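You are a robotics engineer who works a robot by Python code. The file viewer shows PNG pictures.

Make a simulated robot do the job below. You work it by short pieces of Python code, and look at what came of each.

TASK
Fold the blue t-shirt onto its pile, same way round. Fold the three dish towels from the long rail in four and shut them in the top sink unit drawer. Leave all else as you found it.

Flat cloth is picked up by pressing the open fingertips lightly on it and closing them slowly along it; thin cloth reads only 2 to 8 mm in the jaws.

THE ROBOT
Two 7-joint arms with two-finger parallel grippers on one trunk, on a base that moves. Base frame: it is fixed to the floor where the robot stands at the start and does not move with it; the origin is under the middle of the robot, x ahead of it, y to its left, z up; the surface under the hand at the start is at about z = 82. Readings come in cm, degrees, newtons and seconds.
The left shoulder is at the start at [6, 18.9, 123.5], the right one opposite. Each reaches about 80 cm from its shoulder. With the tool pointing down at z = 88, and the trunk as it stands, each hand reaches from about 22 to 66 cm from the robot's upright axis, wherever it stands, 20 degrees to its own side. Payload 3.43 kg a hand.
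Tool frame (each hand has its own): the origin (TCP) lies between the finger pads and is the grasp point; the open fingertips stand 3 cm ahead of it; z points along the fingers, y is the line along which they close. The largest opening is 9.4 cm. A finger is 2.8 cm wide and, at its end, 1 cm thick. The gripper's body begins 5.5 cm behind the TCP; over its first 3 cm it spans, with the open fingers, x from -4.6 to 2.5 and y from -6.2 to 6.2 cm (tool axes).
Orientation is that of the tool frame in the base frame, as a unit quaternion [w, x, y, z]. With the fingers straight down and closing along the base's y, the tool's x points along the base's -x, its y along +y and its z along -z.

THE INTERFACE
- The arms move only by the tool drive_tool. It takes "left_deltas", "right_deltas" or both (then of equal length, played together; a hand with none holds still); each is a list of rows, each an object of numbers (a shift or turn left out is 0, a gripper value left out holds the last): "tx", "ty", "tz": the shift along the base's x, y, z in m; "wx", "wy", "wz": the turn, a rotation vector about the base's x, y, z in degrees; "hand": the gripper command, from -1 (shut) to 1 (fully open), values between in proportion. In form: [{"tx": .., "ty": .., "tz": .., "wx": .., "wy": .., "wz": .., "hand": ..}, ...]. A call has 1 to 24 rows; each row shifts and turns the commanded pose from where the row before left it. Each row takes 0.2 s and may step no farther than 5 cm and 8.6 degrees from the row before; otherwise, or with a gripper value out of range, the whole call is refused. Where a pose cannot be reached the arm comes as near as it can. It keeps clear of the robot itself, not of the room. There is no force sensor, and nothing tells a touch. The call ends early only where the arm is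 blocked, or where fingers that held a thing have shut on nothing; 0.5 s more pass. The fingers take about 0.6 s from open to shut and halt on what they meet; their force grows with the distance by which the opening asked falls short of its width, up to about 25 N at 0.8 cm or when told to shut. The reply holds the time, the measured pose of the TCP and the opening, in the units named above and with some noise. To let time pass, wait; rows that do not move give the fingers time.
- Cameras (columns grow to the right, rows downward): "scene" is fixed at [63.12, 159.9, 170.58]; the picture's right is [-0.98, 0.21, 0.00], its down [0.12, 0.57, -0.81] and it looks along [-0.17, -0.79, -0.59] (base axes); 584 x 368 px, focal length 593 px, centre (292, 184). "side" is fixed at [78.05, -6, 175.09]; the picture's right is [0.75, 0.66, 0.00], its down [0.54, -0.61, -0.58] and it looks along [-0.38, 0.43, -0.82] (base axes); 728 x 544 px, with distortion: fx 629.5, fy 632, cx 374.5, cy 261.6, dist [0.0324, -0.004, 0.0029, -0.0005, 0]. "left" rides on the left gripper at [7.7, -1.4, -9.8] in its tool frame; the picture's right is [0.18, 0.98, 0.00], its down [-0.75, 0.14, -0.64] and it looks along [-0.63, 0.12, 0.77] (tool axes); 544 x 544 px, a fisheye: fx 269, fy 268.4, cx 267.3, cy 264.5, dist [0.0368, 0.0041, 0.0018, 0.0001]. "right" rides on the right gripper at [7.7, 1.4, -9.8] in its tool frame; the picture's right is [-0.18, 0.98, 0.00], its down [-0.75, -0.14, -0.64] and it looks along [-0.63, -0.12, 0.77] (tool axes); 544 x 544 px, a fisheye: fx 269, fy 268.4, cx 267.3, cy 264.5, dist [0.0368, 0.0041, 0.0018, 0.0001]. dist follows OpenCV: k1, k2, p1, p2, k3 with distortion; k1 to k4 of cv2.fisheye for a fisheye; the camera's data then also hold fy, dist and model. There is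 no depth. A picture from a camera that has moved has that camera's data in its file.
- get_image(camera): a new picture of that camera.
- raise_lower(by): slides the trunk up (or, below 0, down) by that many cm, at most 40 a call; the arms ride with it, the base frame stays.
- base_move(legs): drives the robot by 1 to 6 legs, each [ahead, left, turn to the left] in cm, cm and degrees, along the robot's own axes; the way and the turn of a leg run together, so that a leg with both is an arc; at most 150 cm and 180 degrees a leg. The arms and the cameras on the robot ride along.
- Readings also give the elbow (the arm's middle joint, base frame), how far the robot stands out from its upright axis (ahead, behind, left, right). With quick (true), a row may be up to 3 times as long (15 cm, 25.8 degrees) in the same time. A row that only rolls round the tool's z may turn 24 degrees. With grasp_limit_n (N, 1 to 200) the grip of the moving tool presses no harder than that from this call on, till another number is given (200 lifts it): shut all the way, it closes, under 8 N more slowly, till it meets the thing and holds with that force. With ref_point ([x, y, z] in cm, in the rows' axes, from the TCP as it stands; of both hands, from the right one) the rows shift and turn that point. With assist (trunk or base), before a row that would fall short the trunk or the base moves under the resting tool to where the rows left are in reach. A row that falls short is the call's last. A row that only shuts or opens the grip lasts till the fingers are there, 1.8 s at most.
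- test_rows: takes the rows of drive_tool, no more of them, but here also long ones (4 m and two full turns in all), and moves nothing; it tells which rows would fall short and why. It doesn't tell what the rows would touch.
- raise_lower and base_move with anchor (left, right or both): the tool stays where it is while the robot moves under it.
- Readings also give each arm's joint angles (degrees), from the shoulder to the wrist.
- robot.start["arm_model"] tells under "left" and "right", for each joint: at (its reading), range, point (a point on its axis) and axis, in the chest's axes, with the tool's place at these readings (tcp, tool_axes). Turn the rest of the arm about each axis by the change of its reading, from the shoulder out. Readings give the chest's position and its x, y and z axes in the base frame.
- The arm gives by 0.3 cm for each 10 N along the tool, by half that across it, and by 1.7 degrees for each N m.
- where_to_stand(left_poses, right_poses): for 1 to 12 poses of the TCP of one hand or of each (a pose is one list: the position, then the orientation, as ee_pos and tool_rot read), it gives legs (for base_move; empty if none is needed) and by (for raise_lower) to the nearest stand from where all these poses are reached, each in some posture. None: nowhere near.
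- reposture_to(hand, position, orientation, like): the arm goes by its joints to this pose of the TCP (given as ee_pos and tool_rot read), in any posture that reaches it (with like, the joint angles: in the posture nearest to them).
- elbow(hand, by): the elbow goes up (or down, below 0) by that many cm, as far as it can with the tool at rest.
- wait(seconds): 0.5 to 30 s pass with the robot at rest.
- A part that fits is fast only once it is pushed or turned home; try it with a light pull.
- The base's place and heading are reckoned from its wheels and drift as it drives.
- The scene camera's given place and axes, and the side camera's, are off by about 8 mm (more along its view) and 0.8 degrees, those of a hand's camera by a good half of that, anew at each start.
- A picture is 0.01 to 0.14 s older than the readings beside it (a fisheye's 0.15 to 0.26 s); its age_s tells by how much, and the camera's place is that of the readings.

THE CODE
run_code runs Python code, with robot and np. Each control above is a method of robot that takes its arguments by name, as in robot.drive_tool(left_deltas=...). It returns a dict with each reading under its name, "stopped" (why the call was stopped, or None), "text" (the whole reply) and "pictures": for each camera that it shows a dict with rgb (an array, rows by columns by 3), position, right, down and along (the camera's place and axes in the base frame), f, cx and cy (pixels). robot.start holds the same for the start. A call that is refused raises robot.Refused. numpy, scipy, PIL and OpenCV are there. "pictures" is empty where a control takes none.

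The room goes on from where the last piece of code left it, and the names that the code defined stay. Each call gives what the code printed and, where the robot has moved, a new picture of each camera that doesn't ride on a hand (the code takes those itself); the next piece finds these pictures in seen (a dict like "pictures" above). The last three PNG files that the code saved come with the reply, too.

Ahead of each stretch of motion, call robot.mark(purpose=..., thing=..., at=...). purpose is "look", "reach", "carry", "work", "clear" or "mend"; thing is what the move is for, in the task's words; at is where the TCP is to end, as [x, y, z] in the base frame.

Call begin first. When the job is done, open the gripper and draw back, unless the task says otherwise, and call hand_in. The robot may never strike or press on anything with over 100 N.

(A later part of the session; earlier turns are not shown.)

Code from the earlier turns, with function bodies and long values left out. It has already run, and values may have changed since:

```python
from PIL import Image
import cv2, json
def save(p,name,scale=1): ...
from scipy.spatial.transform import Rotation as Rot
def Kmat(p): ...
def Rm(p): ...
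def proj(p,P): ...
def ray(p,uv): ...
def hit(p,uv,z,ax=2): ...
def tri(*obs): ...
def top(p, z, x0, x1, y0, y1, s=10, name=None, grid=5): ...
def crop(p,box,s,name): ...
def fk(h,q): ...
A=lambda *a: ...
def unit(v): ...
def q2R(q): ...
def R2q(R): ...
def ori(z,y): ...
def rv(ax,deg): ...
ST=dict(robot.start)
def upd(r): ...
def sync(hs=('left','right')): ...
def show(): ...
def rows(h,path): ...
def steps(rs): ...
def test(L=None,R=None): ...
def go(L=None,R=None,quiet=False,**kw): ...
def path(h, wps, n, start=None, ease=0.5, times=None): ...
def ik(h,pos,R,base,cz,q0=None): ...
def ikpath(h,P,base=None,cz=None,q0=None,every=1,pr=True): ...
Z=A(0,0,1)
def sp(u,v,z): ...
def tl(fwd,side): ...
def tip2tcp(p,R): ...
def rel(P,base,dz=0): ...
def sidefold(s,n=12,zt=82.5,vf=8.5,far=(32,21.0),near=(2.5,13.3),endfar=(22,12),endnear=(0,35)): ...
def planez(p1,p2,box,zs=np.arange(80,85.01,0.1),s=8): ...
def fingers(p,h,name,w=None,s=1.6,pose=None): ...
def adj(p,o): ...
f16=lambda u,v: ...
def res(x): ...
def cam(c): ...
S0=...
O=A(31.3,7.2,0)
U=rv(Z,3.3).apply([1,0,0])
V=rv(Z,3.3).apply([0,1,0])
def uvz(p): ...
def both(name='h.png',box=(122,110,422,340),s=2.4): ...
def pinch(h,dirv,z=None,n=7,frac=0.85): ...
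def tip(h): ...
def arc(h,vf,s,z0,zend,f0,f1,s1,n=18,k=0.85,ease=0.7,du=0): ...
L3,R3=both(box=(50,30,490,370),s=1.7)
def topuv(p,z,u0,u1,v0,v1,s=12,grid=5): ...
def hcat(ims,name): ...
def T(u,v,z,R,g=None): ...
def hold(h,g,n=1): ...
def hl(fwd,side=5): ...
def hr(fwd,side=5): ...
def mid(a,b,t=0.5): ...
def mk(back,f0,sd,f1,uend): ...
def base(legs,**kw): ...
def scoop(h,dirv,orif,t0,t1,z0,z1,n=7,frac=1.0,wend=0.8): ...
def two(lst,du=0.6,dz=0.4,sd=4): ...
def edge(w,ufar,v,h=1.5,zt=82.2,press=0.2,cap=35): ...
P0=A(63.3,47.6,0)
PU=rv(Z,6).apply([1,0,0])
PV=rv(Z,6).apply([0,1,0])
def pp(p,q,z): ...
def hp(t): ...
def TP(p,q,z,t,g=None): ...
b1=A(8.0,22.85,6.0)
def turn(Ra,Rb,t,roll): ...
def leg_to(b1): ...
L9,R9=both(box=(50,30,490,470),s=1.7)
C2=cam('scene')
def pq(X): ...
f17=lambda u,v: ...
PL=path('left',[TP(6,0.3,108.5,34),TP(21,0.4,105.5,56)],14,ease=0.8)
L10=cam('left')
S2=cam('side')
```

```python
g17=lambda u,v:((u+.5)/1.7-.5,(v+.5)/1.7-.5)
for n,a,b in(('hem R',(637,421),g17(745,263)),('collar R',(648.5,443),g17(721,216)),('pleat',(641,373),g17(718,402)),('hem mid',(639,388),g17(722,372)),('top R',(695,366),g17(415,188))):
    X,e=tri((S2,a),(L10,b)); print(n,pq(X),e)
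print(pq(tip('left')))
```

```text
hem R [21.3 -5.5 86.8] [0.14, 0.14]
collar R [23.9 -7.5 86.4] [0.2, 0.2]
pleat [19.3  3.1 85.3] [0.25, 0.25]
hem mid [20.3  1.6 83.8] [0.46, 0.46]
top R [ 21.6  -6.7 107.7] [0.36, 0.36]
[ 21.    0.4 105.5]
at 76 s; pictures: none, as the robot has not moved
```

```python
PL=path('left',[TP(16,0.4,103.6,58),TP(10,0.4,99.3,61),TP(5.5,0.4,93.8,64),TP(2.8,0.4,88.2,67)],18,ease=0.7)
robot.mark(purpose='carry',thing='blue t-shirt',at=PL[-1][0].tolist())
test(PL); go(PL)
L10=cam('left'); S2=cam('side'); save(L10,'L.png',1.7); crop(S2,(460,240,700,470),4.5,'b.png')
```

```text
[array([2.5, 1. ])] [18]
every row is in reach
left [63.29 48.04 89.36] err [-0.01  0.04 -0.01] 0.2° z [ 0.91  0.1  -0.39] y [-0.39 -0.04 -0.92] w 0.78 q [0.9, 58.4, 47.7, 71.0, -1.0, -64.1, 90.2]
right [56.48  3.98 97.98] err [ 0.03  0.   -0.03] 0.2° z [-0.01  0.14 -0.99] y [-1.   -0.09 -0.  ] w 4.9 q [10.8, 40.9, 17.0, 96.1, 17.0, 28.1, -115.4]
base [7.97, 22.98, 6.0] chest z 123.68 t 79.6 stopped None
at 80 s; pictures: scene, side, L.png, b.png
```

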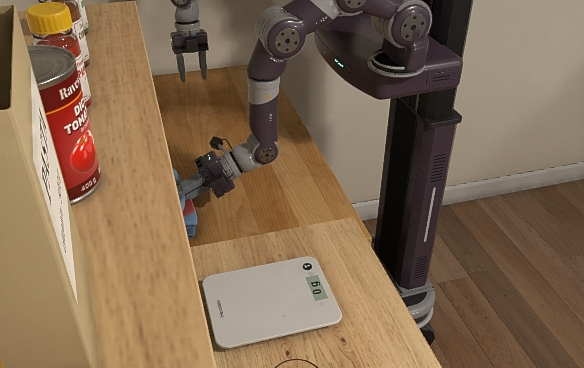

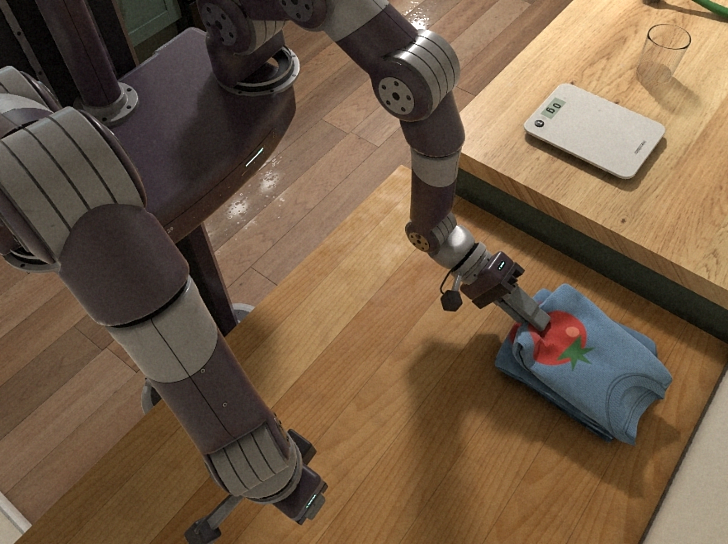

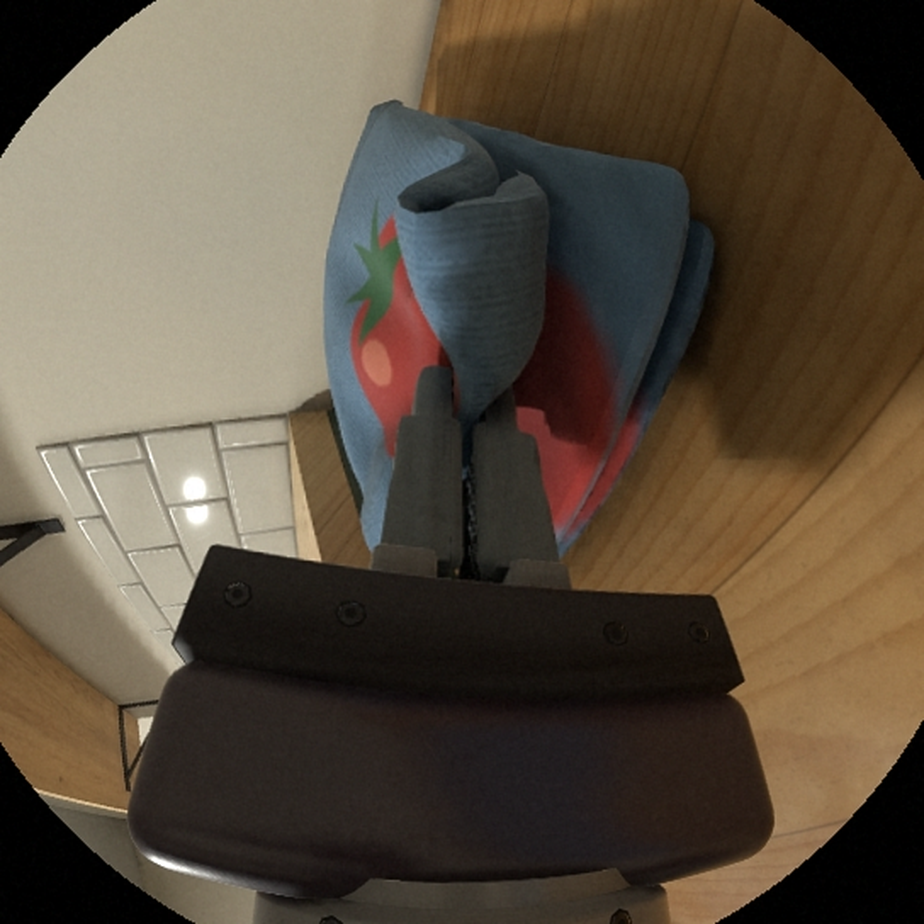

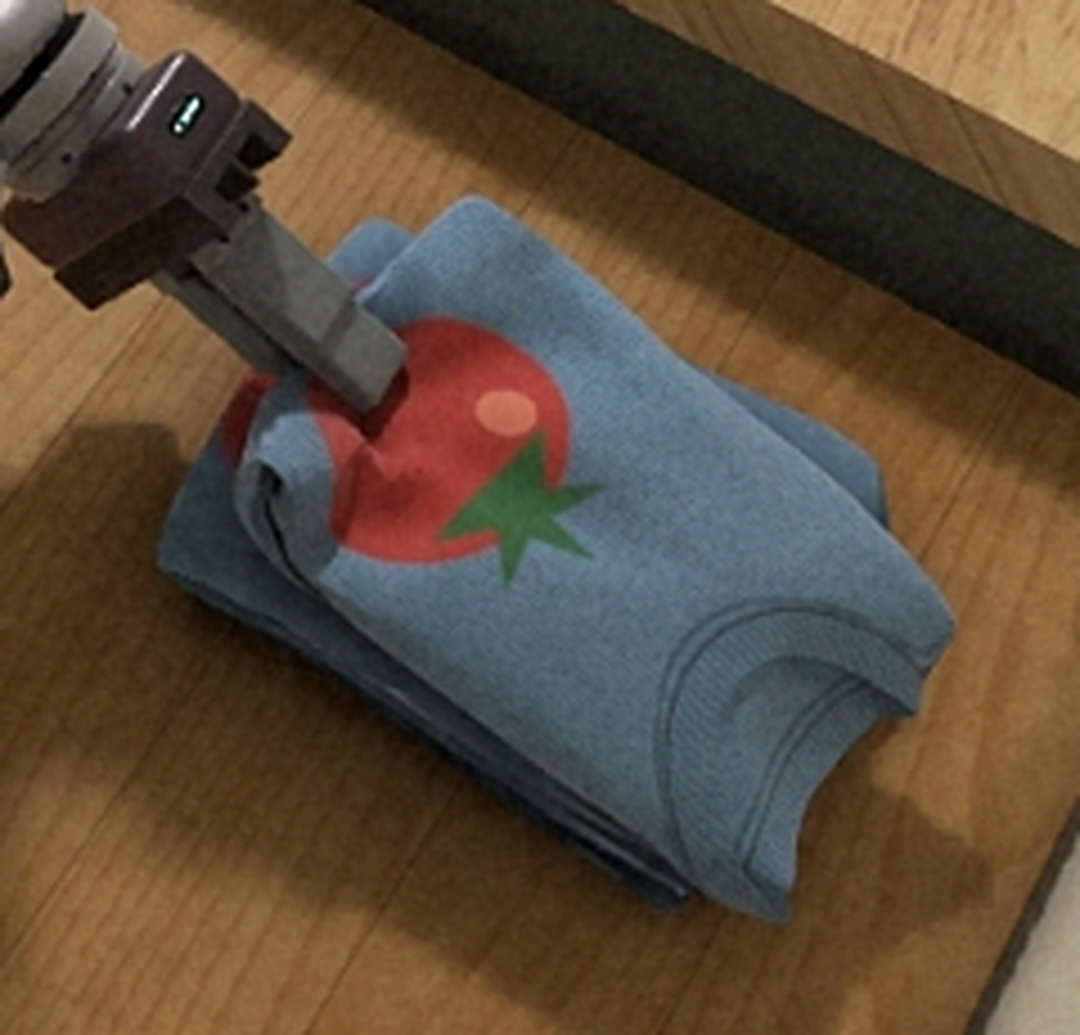

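```python
def topf(p,o,u_,v_,z,u0,u1,v0,v1,s=12,grid=5):
    global O,U,V
    k=(O,U,V); O,U,V=o,u_,v_
    try: return topuv(p,z,u0,u1,v0,v1,s,grid)
    finally: O,U,V=k
hcat([topf(S0,P0,PU,PV,85.4,-6,28,-14,14,20),topf(S2,P0,PU,PV,87.6,-6,28,-14,14,20)],'a.png')
```

```text
at 80 s; pictures: a.png
```

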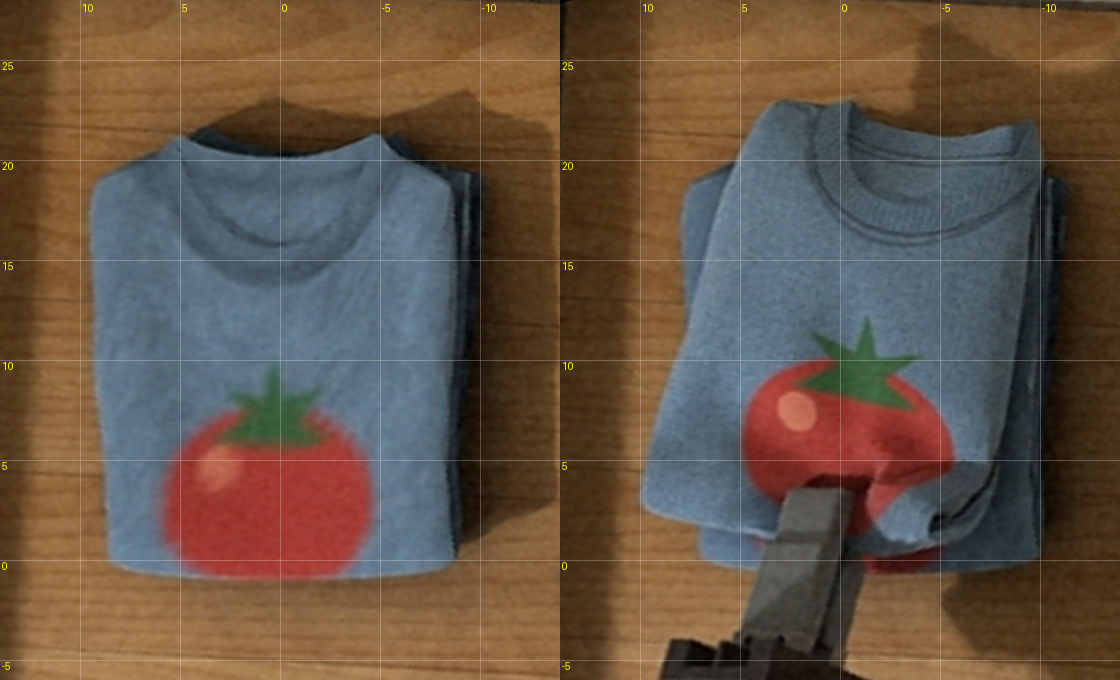

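```python
def TY(p,q,z,t,yaw,g=None):
    R=rv(Z,yaw)*hp(t); return (tip2tcp(pp(p,q,z),R),R,g)
PL=path('left',[TY(1.0,-0.1,88.0,72,11)],8,ease=0.8)
robot.mark(purpose='carry',thing='blue t-shirt',at=PL[-1][0].tolist())
test(PL); go(PL)
L10=cam('left'); S2=cam('side'); save(L10,'L.png',1.5)
hcat([topf(S0,P0,PU,PV,85.4,-6,28,-14,14,20),topf(S2,P0,PU,PV,87.6,-6,28,-14,14,20)],'a.png')
```

```text
[array([0.5, 2.6])] [8]
every row is in reach
left [61.61 46.76 88.88] err [ 0.03 -0.01 -0.05] 0.4° z [ 0.91  0.27 -0.31] y [-0.3  -0.09 -0.95] w 0.78 q [-7.7, 61.2, 49.8, 69.3, 18.3, -72.2, 90.2]
right [56.49  3.96 97.98] err [ 0.04 -0.02 -0.03] 0.2° z [-0.01  0.14 -0.99] y [-1.   -0.09 -0.  ] w 4.9 q [10.8, 40.9, 17.0, 96.1, 16.9, 28.1, -115.4]
base [7.97, 22.98, 6.0] chest z 123.68 t 81.4 stopped None
at 82 s; pictures: scene, side, L.png, a.png
```

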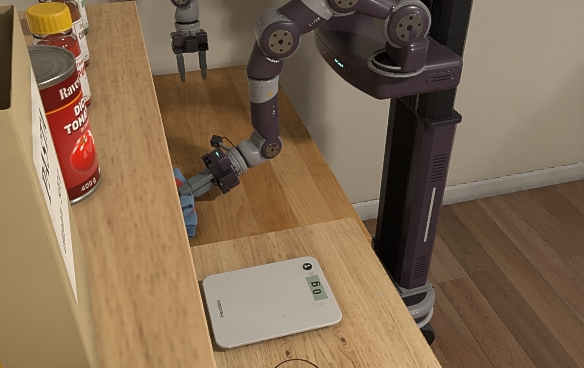

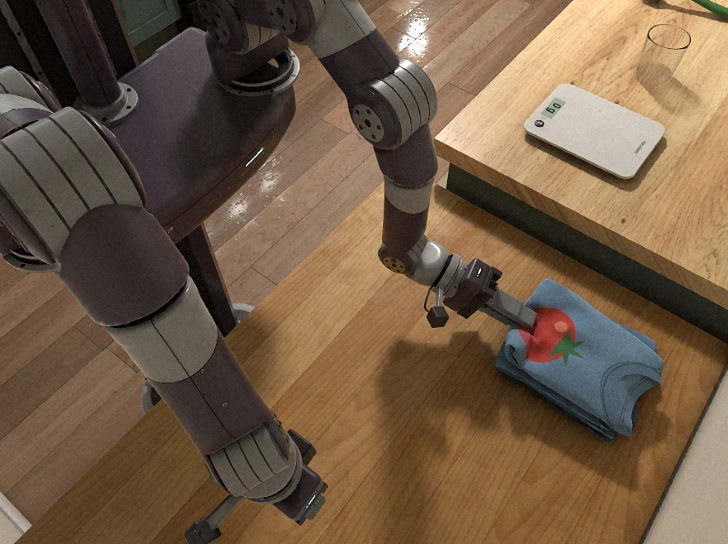

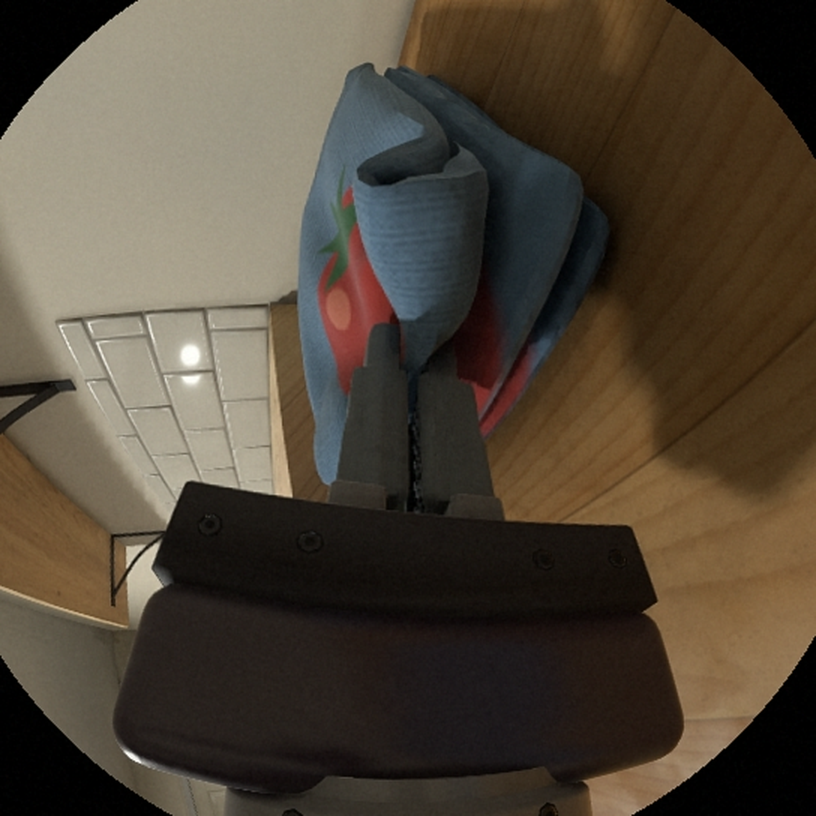

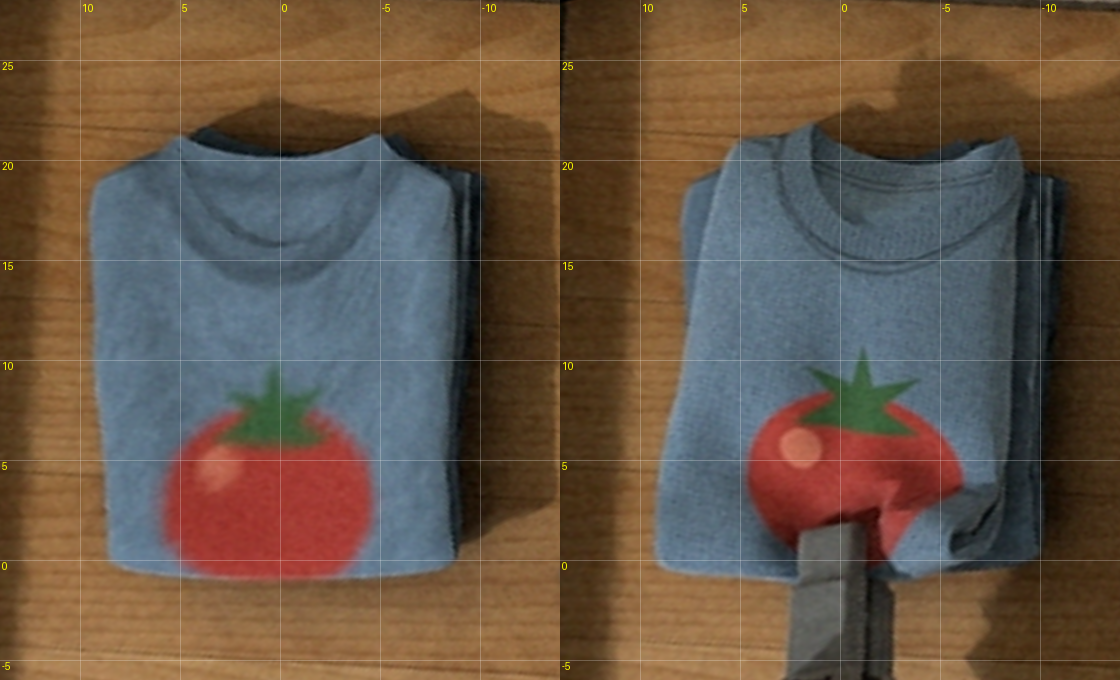

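```python
PL=[TY(1.0,-0.1,88.2,72,11,1.8),TY(0.8,-0.1,88.4,72,11,2.8)]
PL+=path('left',[TY(-3,-0.7,88.8,72,10,3.2),TY(-8,-1,92,62,4,4)],8,start=PL[-1],ease=0.6)
robot.mark(purpose='clear',thing='blue t-shirt',at=PL[-1][0].tolist())
test(PL); go(PL)
L10=cam('left'); S2=cam('side'); save(L10,'L.png',1.7); crop(S2,(460,240,700,470),4.5,'b.png')
hcat([topf(S0,P0,PU,PV,85.4,-6,28,-14,14,20),topf(S2,P0,PU,PV,88,-6,28,-14,14,20)],'a.png')
```

```text
[array([1.8, 3.5])] [10]
every row is in reach
left [52.83 45.3  93.37] err [-0.01 -0.01 -0.04] 0.3° z [ 0.87  0.15 -0.47] y [-0.46 -0.08 -0.88] w 3.98 q [-5.8, 39.4, 59.1, 93.8, 8.9, -74.4, 92.4]
right [56.48  3.97 97.99] err [ 0.03 -0.01 -0.02] 0.2° z [-0.01  0.14 -0.99] y [-1.   -0.09 -0.  ] w 4.9 q [10.8, 41.0, 17.0, 96.0, 16.9, 28.2, -115.4]
base [7.97, 22.98, 6.0] chest z 123.67 t 84.1 stopped None
at 84 s; pictures: scene, side, L.png, b.png, a.png
```

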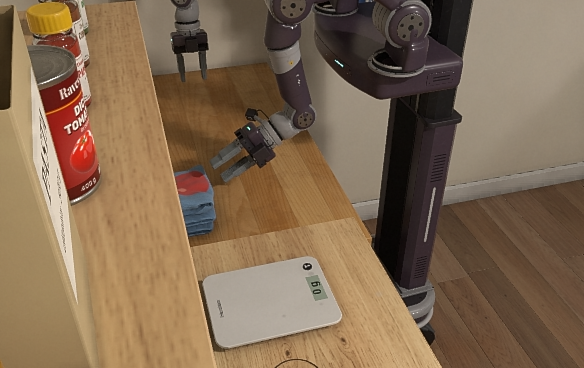

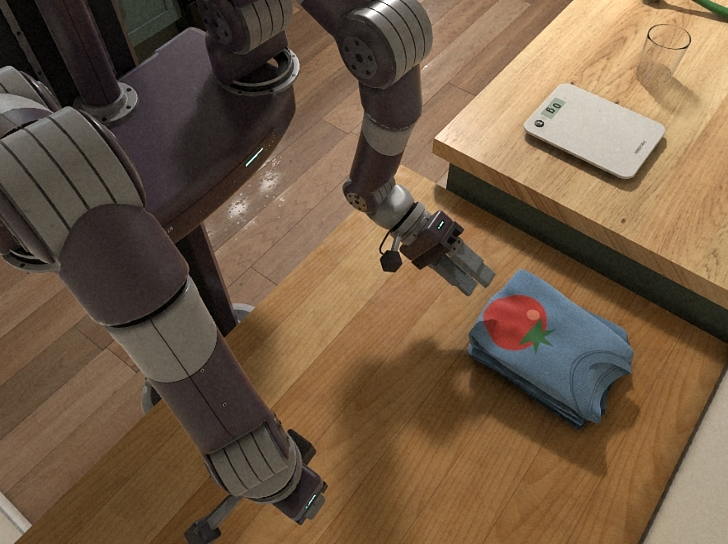

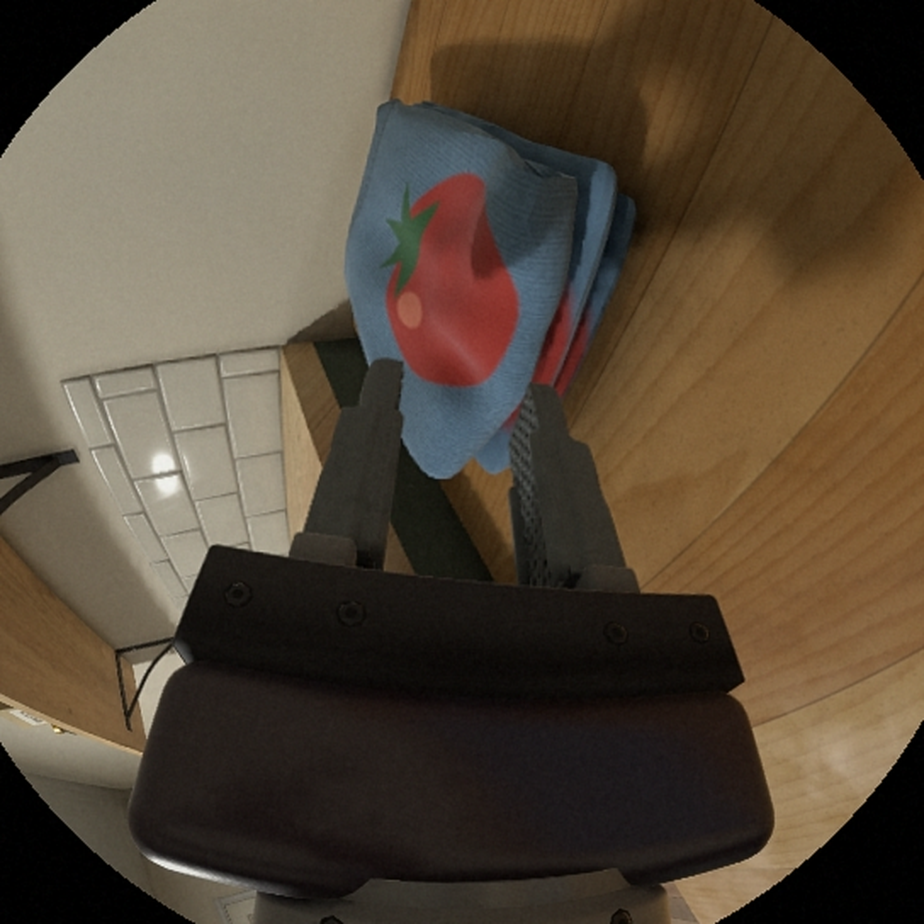

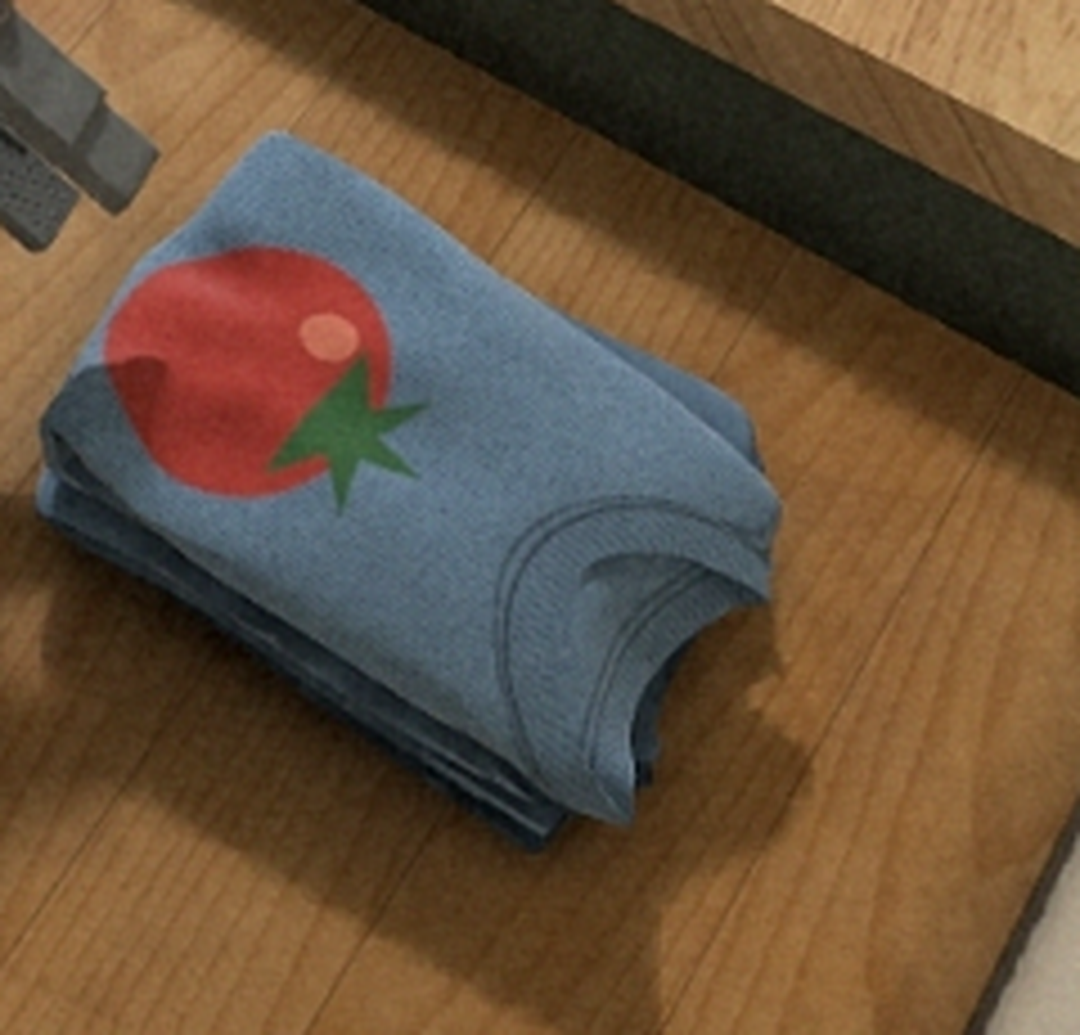

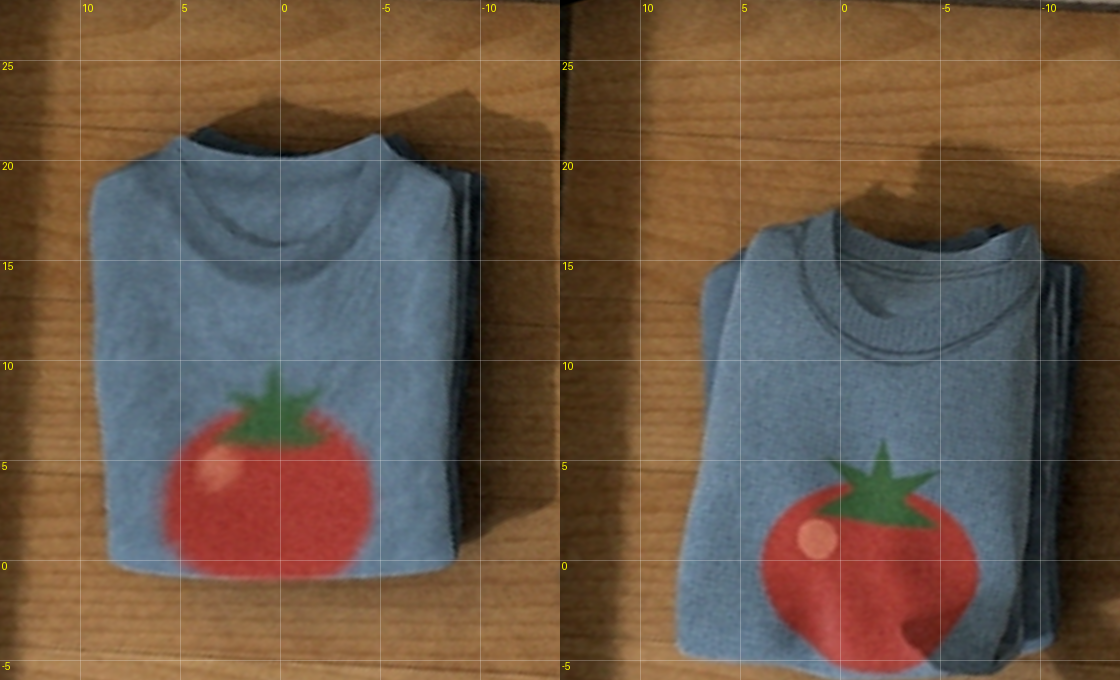

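```python
print(pq(hit(S0,[(495.6,364),(655,342)],85.4)),pq(hit(S2,[(468.4,352.2),(626.2,331.6)],85.4)))
print(pq(hit(S0,[(610,441)],83)),pq(hit(S2,[(579.6,428.4)],83)))
print('L',pq(hit(L10,[g17(615,172)],85)),pq(hit(L10,[g17(635,205)],83)),pq(hit(L10,[g17(572,392)],83)))
print('fold',pq(tri((S2,(469,335)),(L10,g17(574,180)))[0]),'tomato spot',pq(tri((S2,(460+329/4.5,240+337/4.5)),(L10,g17(409,310)))[0]),'leaf',pq(tri((S2,(460+420/4.5,240+478/4.5)),(L10,g17(387,228)))[0]))
C2=cam('scene'); crop(C2,(160,140,260,260),8,'a.png')
```

```text
[[ 0.  -8.5 85.4]
 [19.   9.2 85.4]] [[-4.5 -9.1 85.4]
 [14.6  8.4 85.4]]
[[19.6 -8.7 83. ]] [[15.1 -9.5 83. ]]
L [[-4.1 -9.  85. ]] [[-4.  -7.9 83. ]] [[-4.9  1.8 83. ]]
fold [-5.5 -8.2 88.3] tomato spot [ 1.3  0.2 89.7] leaf [ 6.2 -2.6 89.4]
at 84 s; pictures: a.png
```

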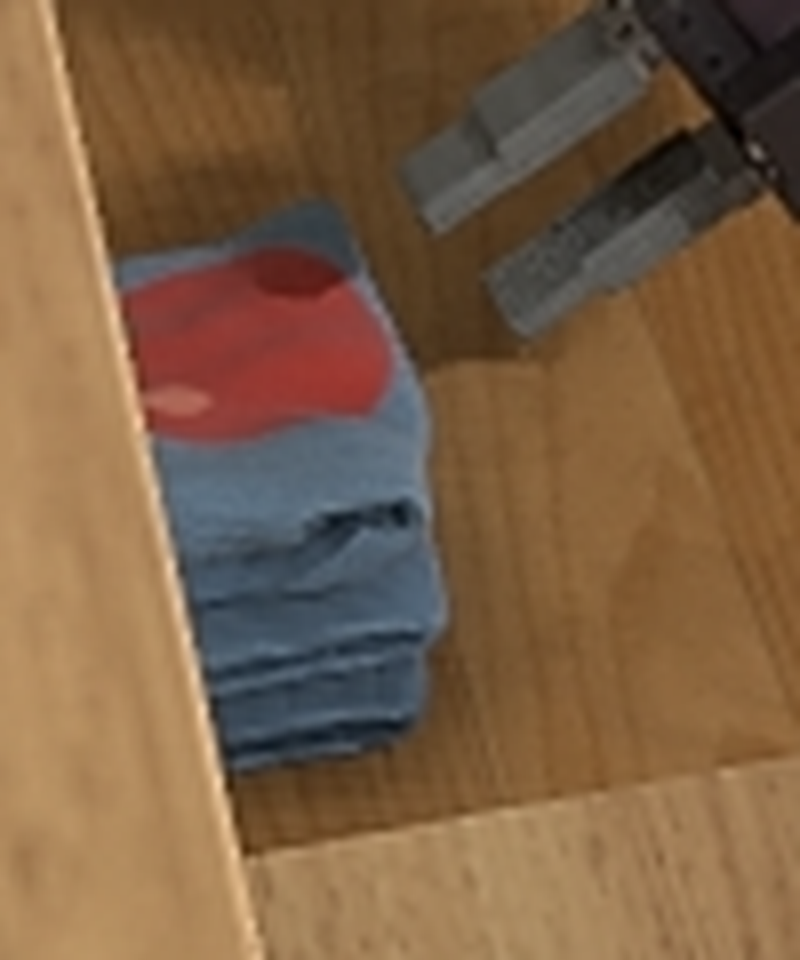

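```python
PL=path('left',[TY(-8.5,-0.9,86,42,4,0.3),TY(-7,-0.7,83.3,38,4,0)],9,ease=0.4)
PL+=path('left',[TY(-1.7,0,83.3,38,4,0)],9,start=PL[-1],ease=0.6)
robot.mark(purpose='mend',thing='pile of t-shirts',at=PL[-1][0].tolist())
test(PL); go(PL)
L10=cam('left'); S2=cam('side'); save(L10,'L.png',1.5); crop(S2,(460,240,700,470),4.5,'b.png')
hcat([topf(S0,P0,PU,PV,85.4,-6,28,-14,14,20),topf(S2,P0,PU,PV,85.4,-6,28,-14,14,20)],'a.png')
```

```text
[array([1.4, 3.9])] [18]
every row is in reach
left [59.88 47.02 85.68] err [ 0.09 -0.08  0.02] 0.2° z [ 0.61  0.1  -0.79] y [-0.77 -0.14 -0.62] w 0.0 q [-1.6, 53.8, 41.2, 77.3, 6.5, -30.5, 89.0]
right [56.48  3.98 97.99] err [ 0.03  0.   -0.02] 0.2° z [-0.01  0.14 -0.99] y [-1.   -0.09 -0.  ] w 4.9 q [10.8, 40.9, 17.0, 96.1, 16.9, 28.2, -115.4]
base [7.97, 22.98, 6.0] chest z 123.67 t 88.7 stopped None
at 89 s; pictures: scene, side, L.png, b.png, a.png
```

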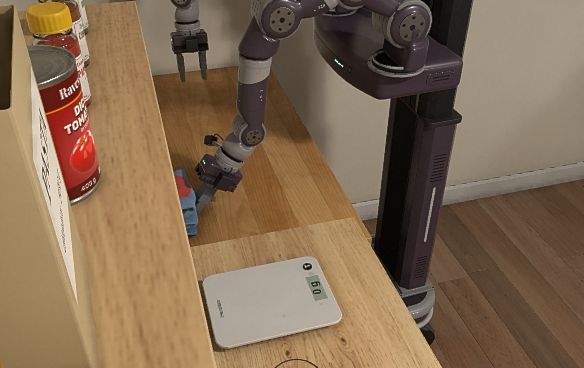

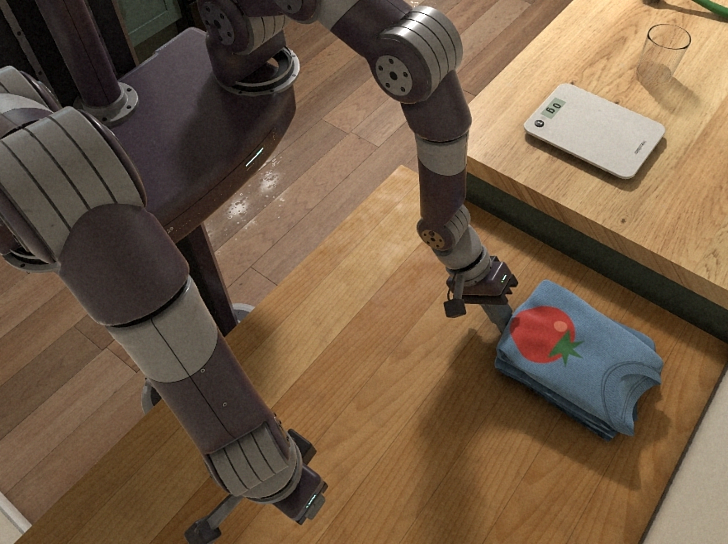

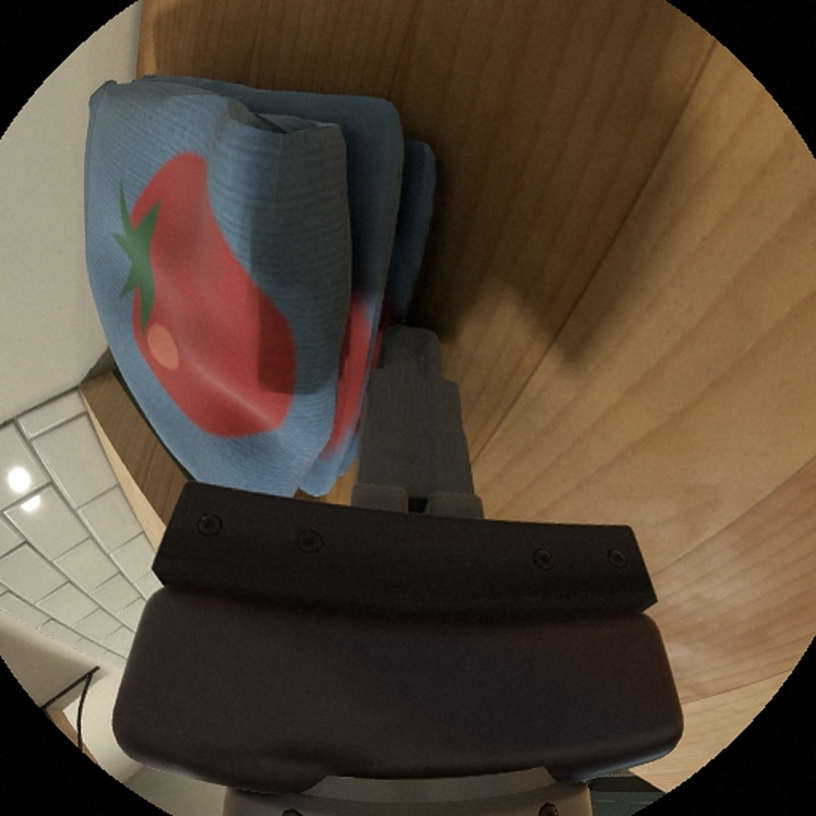

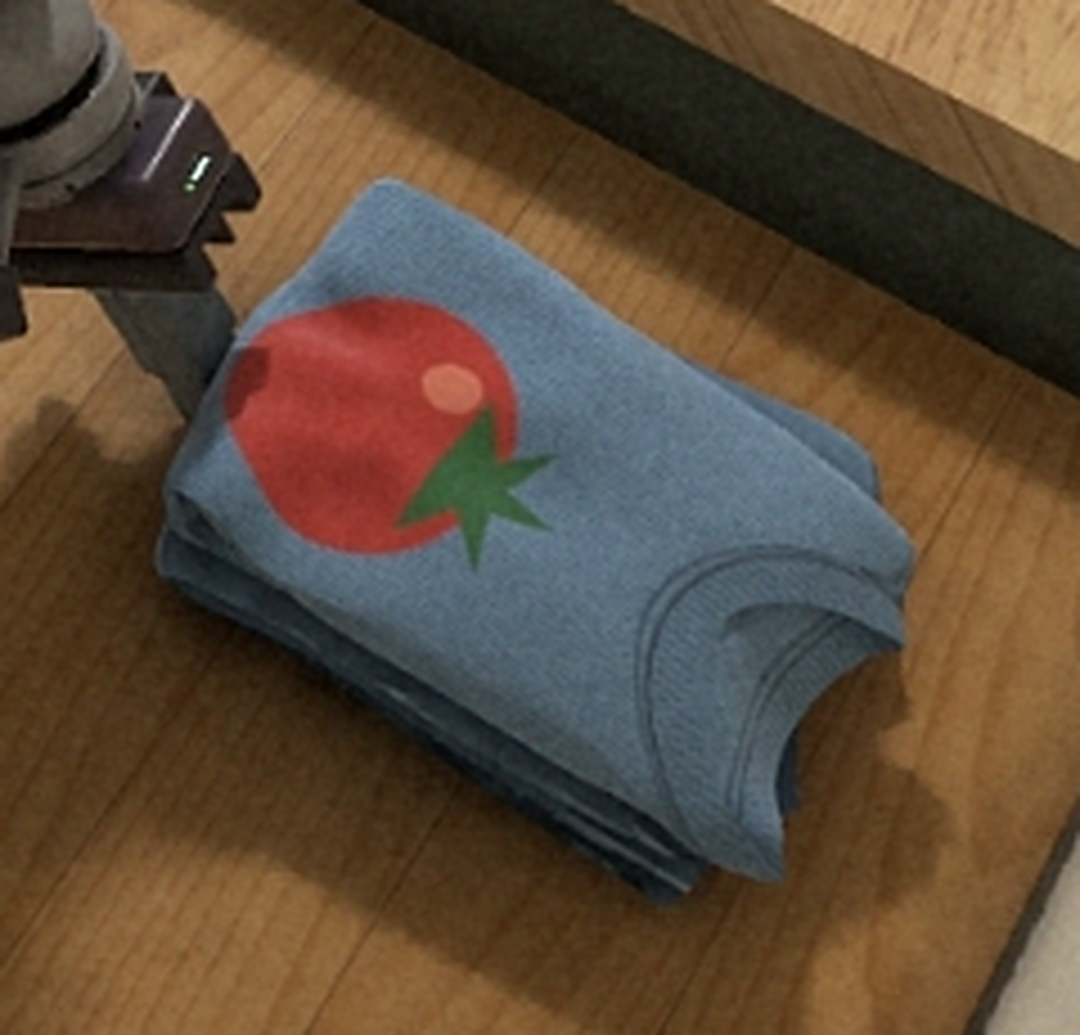

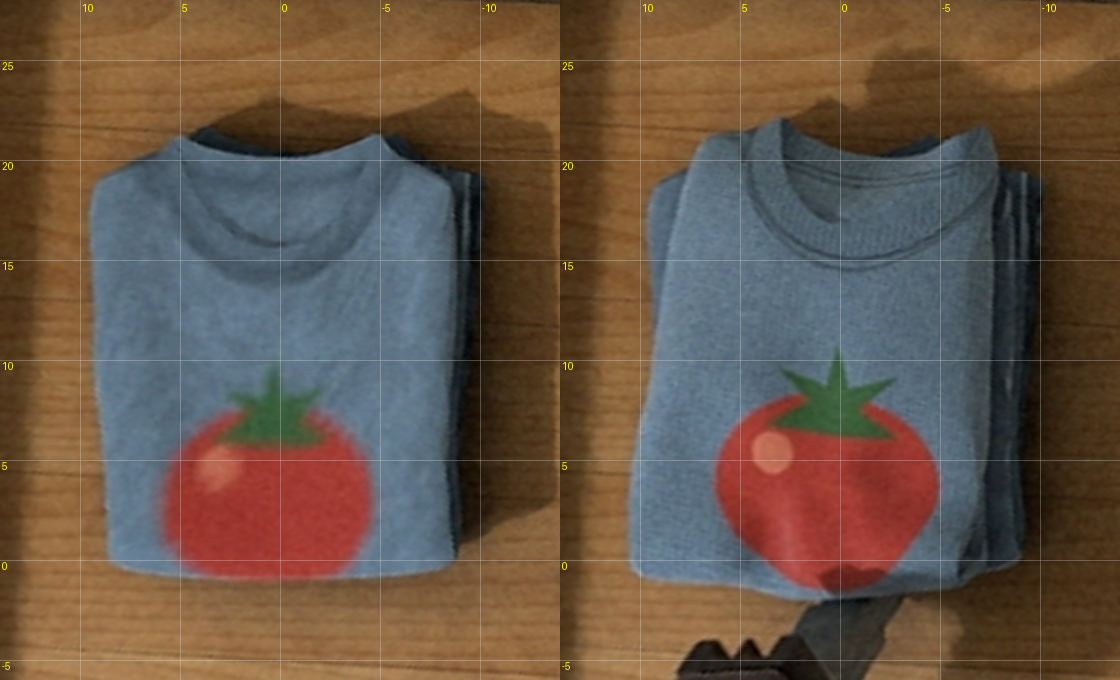

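```python
C2=cam('scene'); crop(C2,(270,0,400,50),8,'a.png')
print(hit(C2,[(305,4),(330,3),(340,12),(355,10)],-30,ax=1).round(0))
crop(S2,(0,0,300,120),4,'b.png')
def view(p,yaw,pitch,fov=70,W=900,H=700,name=None):
    f=W/2/np.tan(np.radians(fov/2)); a=rv(Z,yaw).apply(rv([0,1,0],-pitch).apply([1,0,0])); r=unit(np.cross(a,Z)) if abs(pitch)<89.9 else rv(Z,yaw).apply([0,-1,0]); d=np.cross(a,r)
    X,Y=np.meshgrid((np.arange(W)-W/2)/f,(np.arange(H)-H/2)/f)
    uv=proj(p,A(p['position'])+100*(a+X[...,None]*r+Y[...,None]*d)).astype(np.float32)
    q=dict(rgb=cv2.remap(p['rgb'],uv[...,0],uv[...,1],cv2.INTER_CUBIC),position=p['position'],right=r,down=d,along=a,f=f,cx=W/2,cy=H/2)
    if name: save(q,name)
    return q
view(R3,80,-5,70,name='c.png');
```

```text
[[ 16. -30. 102.]
 [  8. -30. 102.]
 [  4. -30.  99.]
 [ -1. -30.  99.]]
at 89 s; pictures: a.png, b.png, c.png
```

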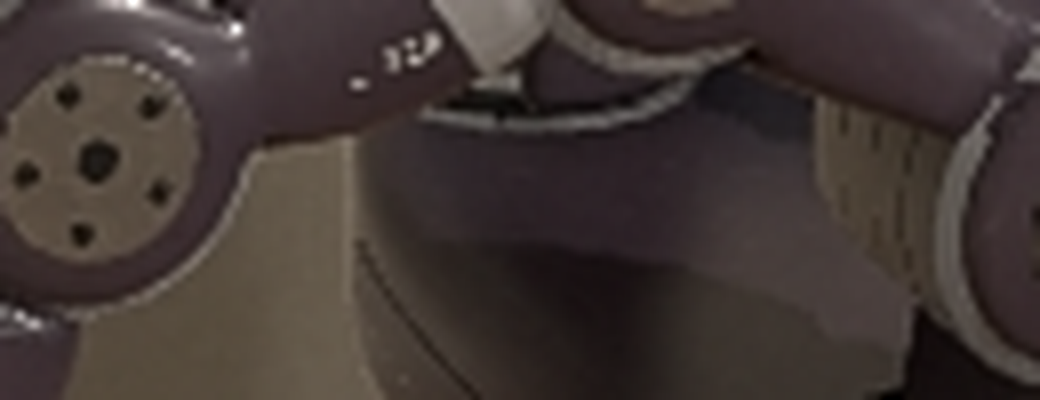

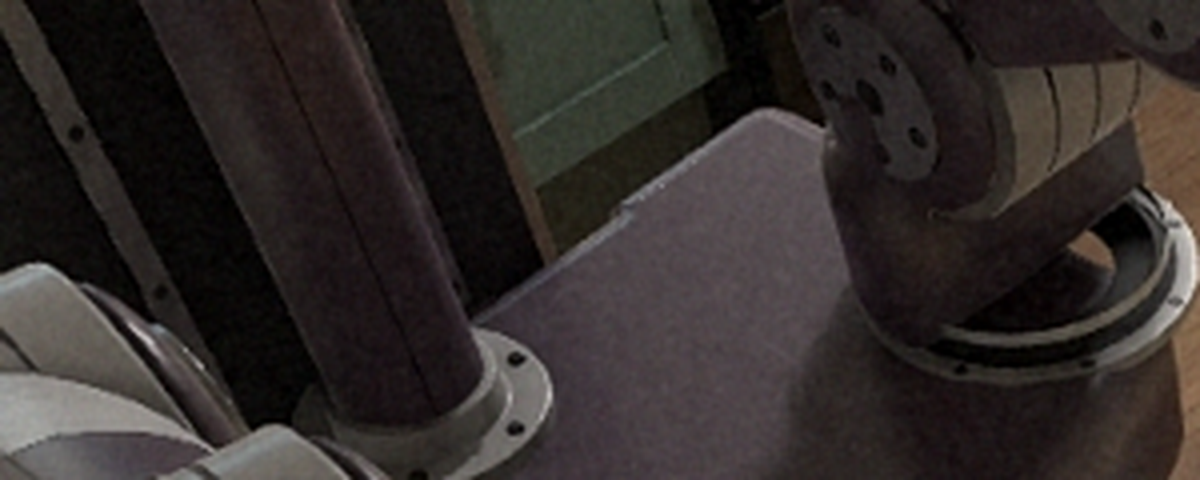

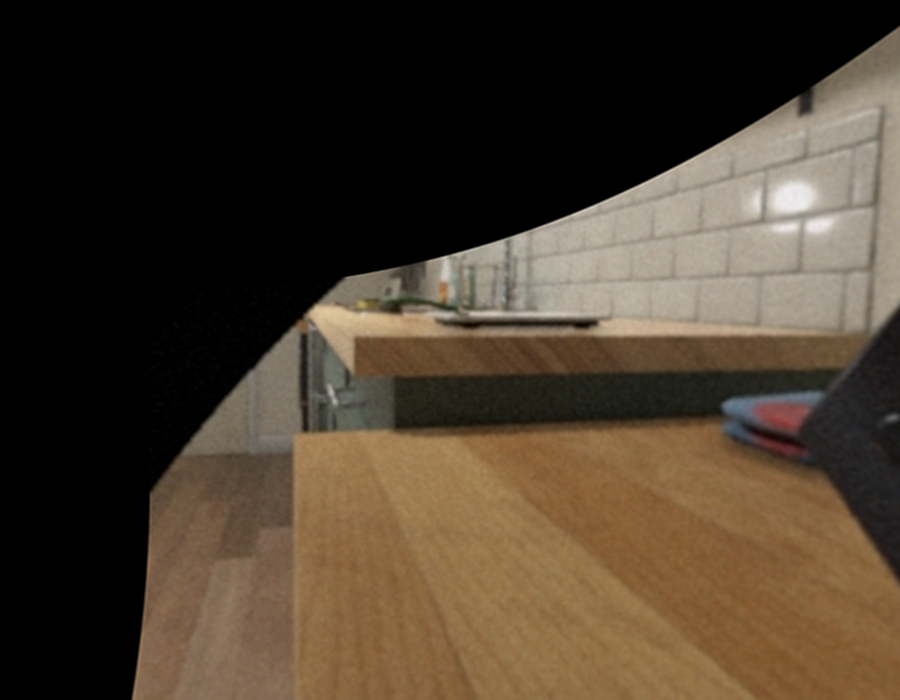

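```python
print('cabinet foot',hit(S2,[(135,62),(180,42),(190,45),(230,0)],0).round(0))
def rb(a,l,z,b=None):
    b=ST['robot x, y, heading'] if b is None else b
    return A(b[0],b[1],z)+rv(Z,b[2]).apply([a,l,0])
def ro(tilt,yaw=0,roll=0,b=None):
    b=ST['robot x, y, heading'] if b is None else b
    return rv(Z,b[2]+yaw)*rv([0,1,0],-tilt)*ori(-Z,[0,1,0])*Rot.from_rotvec([0,0,-np.radians(roll)])
PL=path('left',[TY(-5,-0.3,84.5,38,3,None),(rb(45,19.5,95),ro(45,0,60),2),(rb(44,20,107),ro(58,2,0),5)],20,ease=0.3)
PR=path('right',[(rb(46,-19,101),ro(6,0,55),None),(rb(45,-19,104),ro(30,0,25),None),(rb(44,-19,107),ro(58,0,0),None)],20,ease=0.2)
test(PL,PR); ikpath('left',PL,every=4); ikpath('right',PR,every=4);
```

```text
cabinet foot [[-151.  100.    0.]
 [-147.  122.    0.]
 [-142.  124.    0.]
 [-154.  159.    0.]]
[array([2.3, 6.4]), array([1. , 6.6])] [20, 20]
every row is in reach
l 0 [57.7 46.7 86.3] q [ -2.  51.  43.  81.   6. -33.  89.] e 0.00 elb [ 40.  44. 129.] wr [ 45.  45. 102.]
l 4 [53.  46.7 90.2] q [ -1.  39.  50.  94.   3. -44.  77.] e 0.00 elb [ 38.  45. 133.] wr [ 40.  45. 106.]
l 8 [50.5 47.1 95.9] q [  1.  27.  52. 106.  -1. -51.  56.] e 0.00 elb [ 35.  45. 137.] wr [ 36.  45. 110.]
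l 12 [ 49.9  47.3 101.2] q [  0.  17.  52. 114.   3. -55.  30.] e 0.00 elb [ 32.  45. 141.] wr [ 34.  45. 114.]
l 16 [ 49.7  47.5 105.1] q [  1.  11.  51. 120.   2. -57.  10.] e 0.00 elb [ 30.  44. 144.] wr [ 33.  45. 117.]
l 19 [ 49.6  47.5 107. ] q [  2.   8.  50. 122.   0. -58.   0.] e 0.00 elb [ 29.  45. 145.] wr [ 32.  45. 118.]
r 0 [56.4  4.9 98.4] q [   9.   41.   17.   97.   16.   27. -109.] e 0.00 elb [ 41.   3. 141.] wr [ 56.   2. 119.]
r 4 [ 56.    8.2 100.1] q [  3.  36.  16. 102.   9.  21. -76.] e 0.00 elb [ 40.   6. 143.] wr [ 54.   7. 120.]
r 8 [ 55.4   8.9 102.1] q [  1.  28.  21. 110.  12.   8. -58.] e 0.00 elb [ 37.   7. 146.] wr [ 50.   8. 122.]
r 12 [ 54.7   8.8 104.1] q [  0.  -4.  62.  97.  -3.  -7. -22.] e 0.00 elb [ 30.   6. 145.] wr [ 44.   8. 122.]
r 16 [ 54.1   8.7 105.9] q [  1. -11.  70. 105.  -5. -31.  -6.] e 0.00 elb [ 28.   6. 145.] wr [ 39.   7. 120.]
r 19 [ 53.7   8.7 107. ] q [  0. -14.  76. 106.  -0. -46.  -0.] e 0.00 elb [ 27.   6. 144.] wr [ 36.   7. 118.]
at 89 s; pictures: scene, side
```

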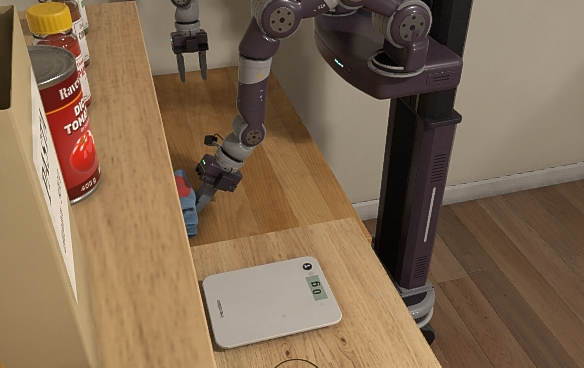

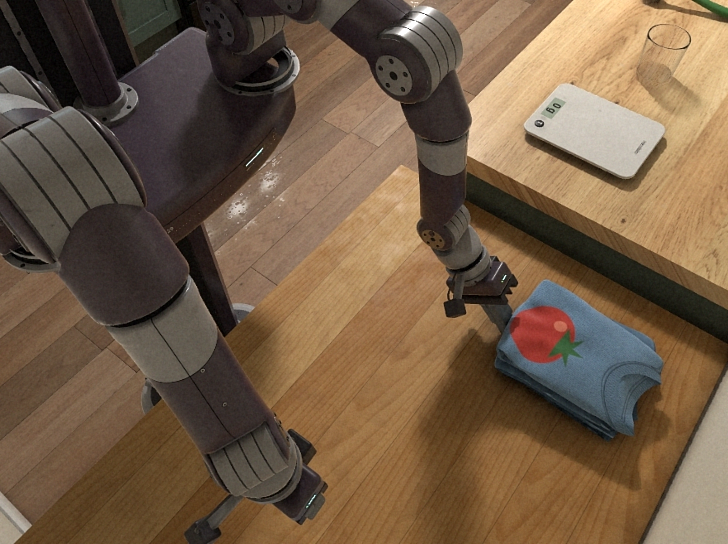

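```python
PL=path('left',[TY(-5,-0.3,84.5,38,3,None),(rb(45,19.5,95),ro(48,0,60),2),(rb(45,20,111),ro(70,2,0),6)],20,ease=0.3)
PR=path('right',[(rb(46,-19,101),ro(6,0,55),None),(rb(45,-19,105),ro(34,0,25),None),(rb(45,-19,111),ro(70,0,0),6)],20,ease=0.2)
test(PL,PR)
robot.mark(purpose='clear',thing='blue t-shirt',at=PL[-1][0].tolist())
go(PL,PR)
La=cam('left'); Ra=cam('right')
b1=A(-25,40,-87)
robot.mark(purpose='look',thing='long rail',at=rb(45,20,111,b1).tolist())
base([leg_to(b1)])
Lb=cam('left'); Rb=cam('right')
def up(p,s=1.7): return Image.fromarray(p['rgb'][::-1,::-1].copy()).resize((int(544*s),int(544*s)),Image.LANCZOS)
up(La).save('a.png'); up(Lb).save('b.png'); up(Rb).save('c.png')
```

```text
[array([2.3, 6.6]), array([1.1, 7.2])] [20, 20]
right hand would fall short: row 13 (row 13: joint 2 at its end (1 is at the shoulder); short by 0.8 cm and 7.0 degrees; another posture of the arm reaches the last pose; with assist the robot looks for a place from which the rows are in reach)
left [ 50.75  47.34 102.66] err [ 0.12 -0.23 -8.34] 31.9° z [ 0.84  0.15 -0.52] y [-0.4   0.82 -0.41] w 4.01 q [-0.5, 16.4, 55.2, 113.7, 4.6, -63.9, 29.2]
right [ 54.8    8.9  104.77] err [ 0.09  0.11 -6.23] 45.7° z [ 0.53  0.06 -0.85] y [-0.47  0.85 -0.23] w 5.2 q [-0.5, -17.8, 79.6, 86.1, 50.3, -0.3, -76.1]
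base [7.97, 22.98, 6.0] chest z 123.7 t 91.8 stopped None
left [ -2.67  -4.66 102.66] err [0. 0. 0.] 0.0° z [ 0.11 -0.85 -0.52] y [ 0.84  0.36 -0.41] w 4.01 q [-0.4, 16.4, 55.2, 113.7, 4.5, -63.9, 29.3]
right [-41.28  -6.47 104.75] err [0. 0. 0.] 0.0° z [ 0.03 -0.53 -0.85] y [ 0.88  0.42 -0.23] w 5.2 q [-0.5, -17.7, 79.6, 86.1, 50.3, -0.3, -76.1]
base [-24.89, 39.53, -87.3] chest z 123.7 t 96.3 stopped None
at 96 s; pictures: scene, side, a.png, b.png, c.png
```

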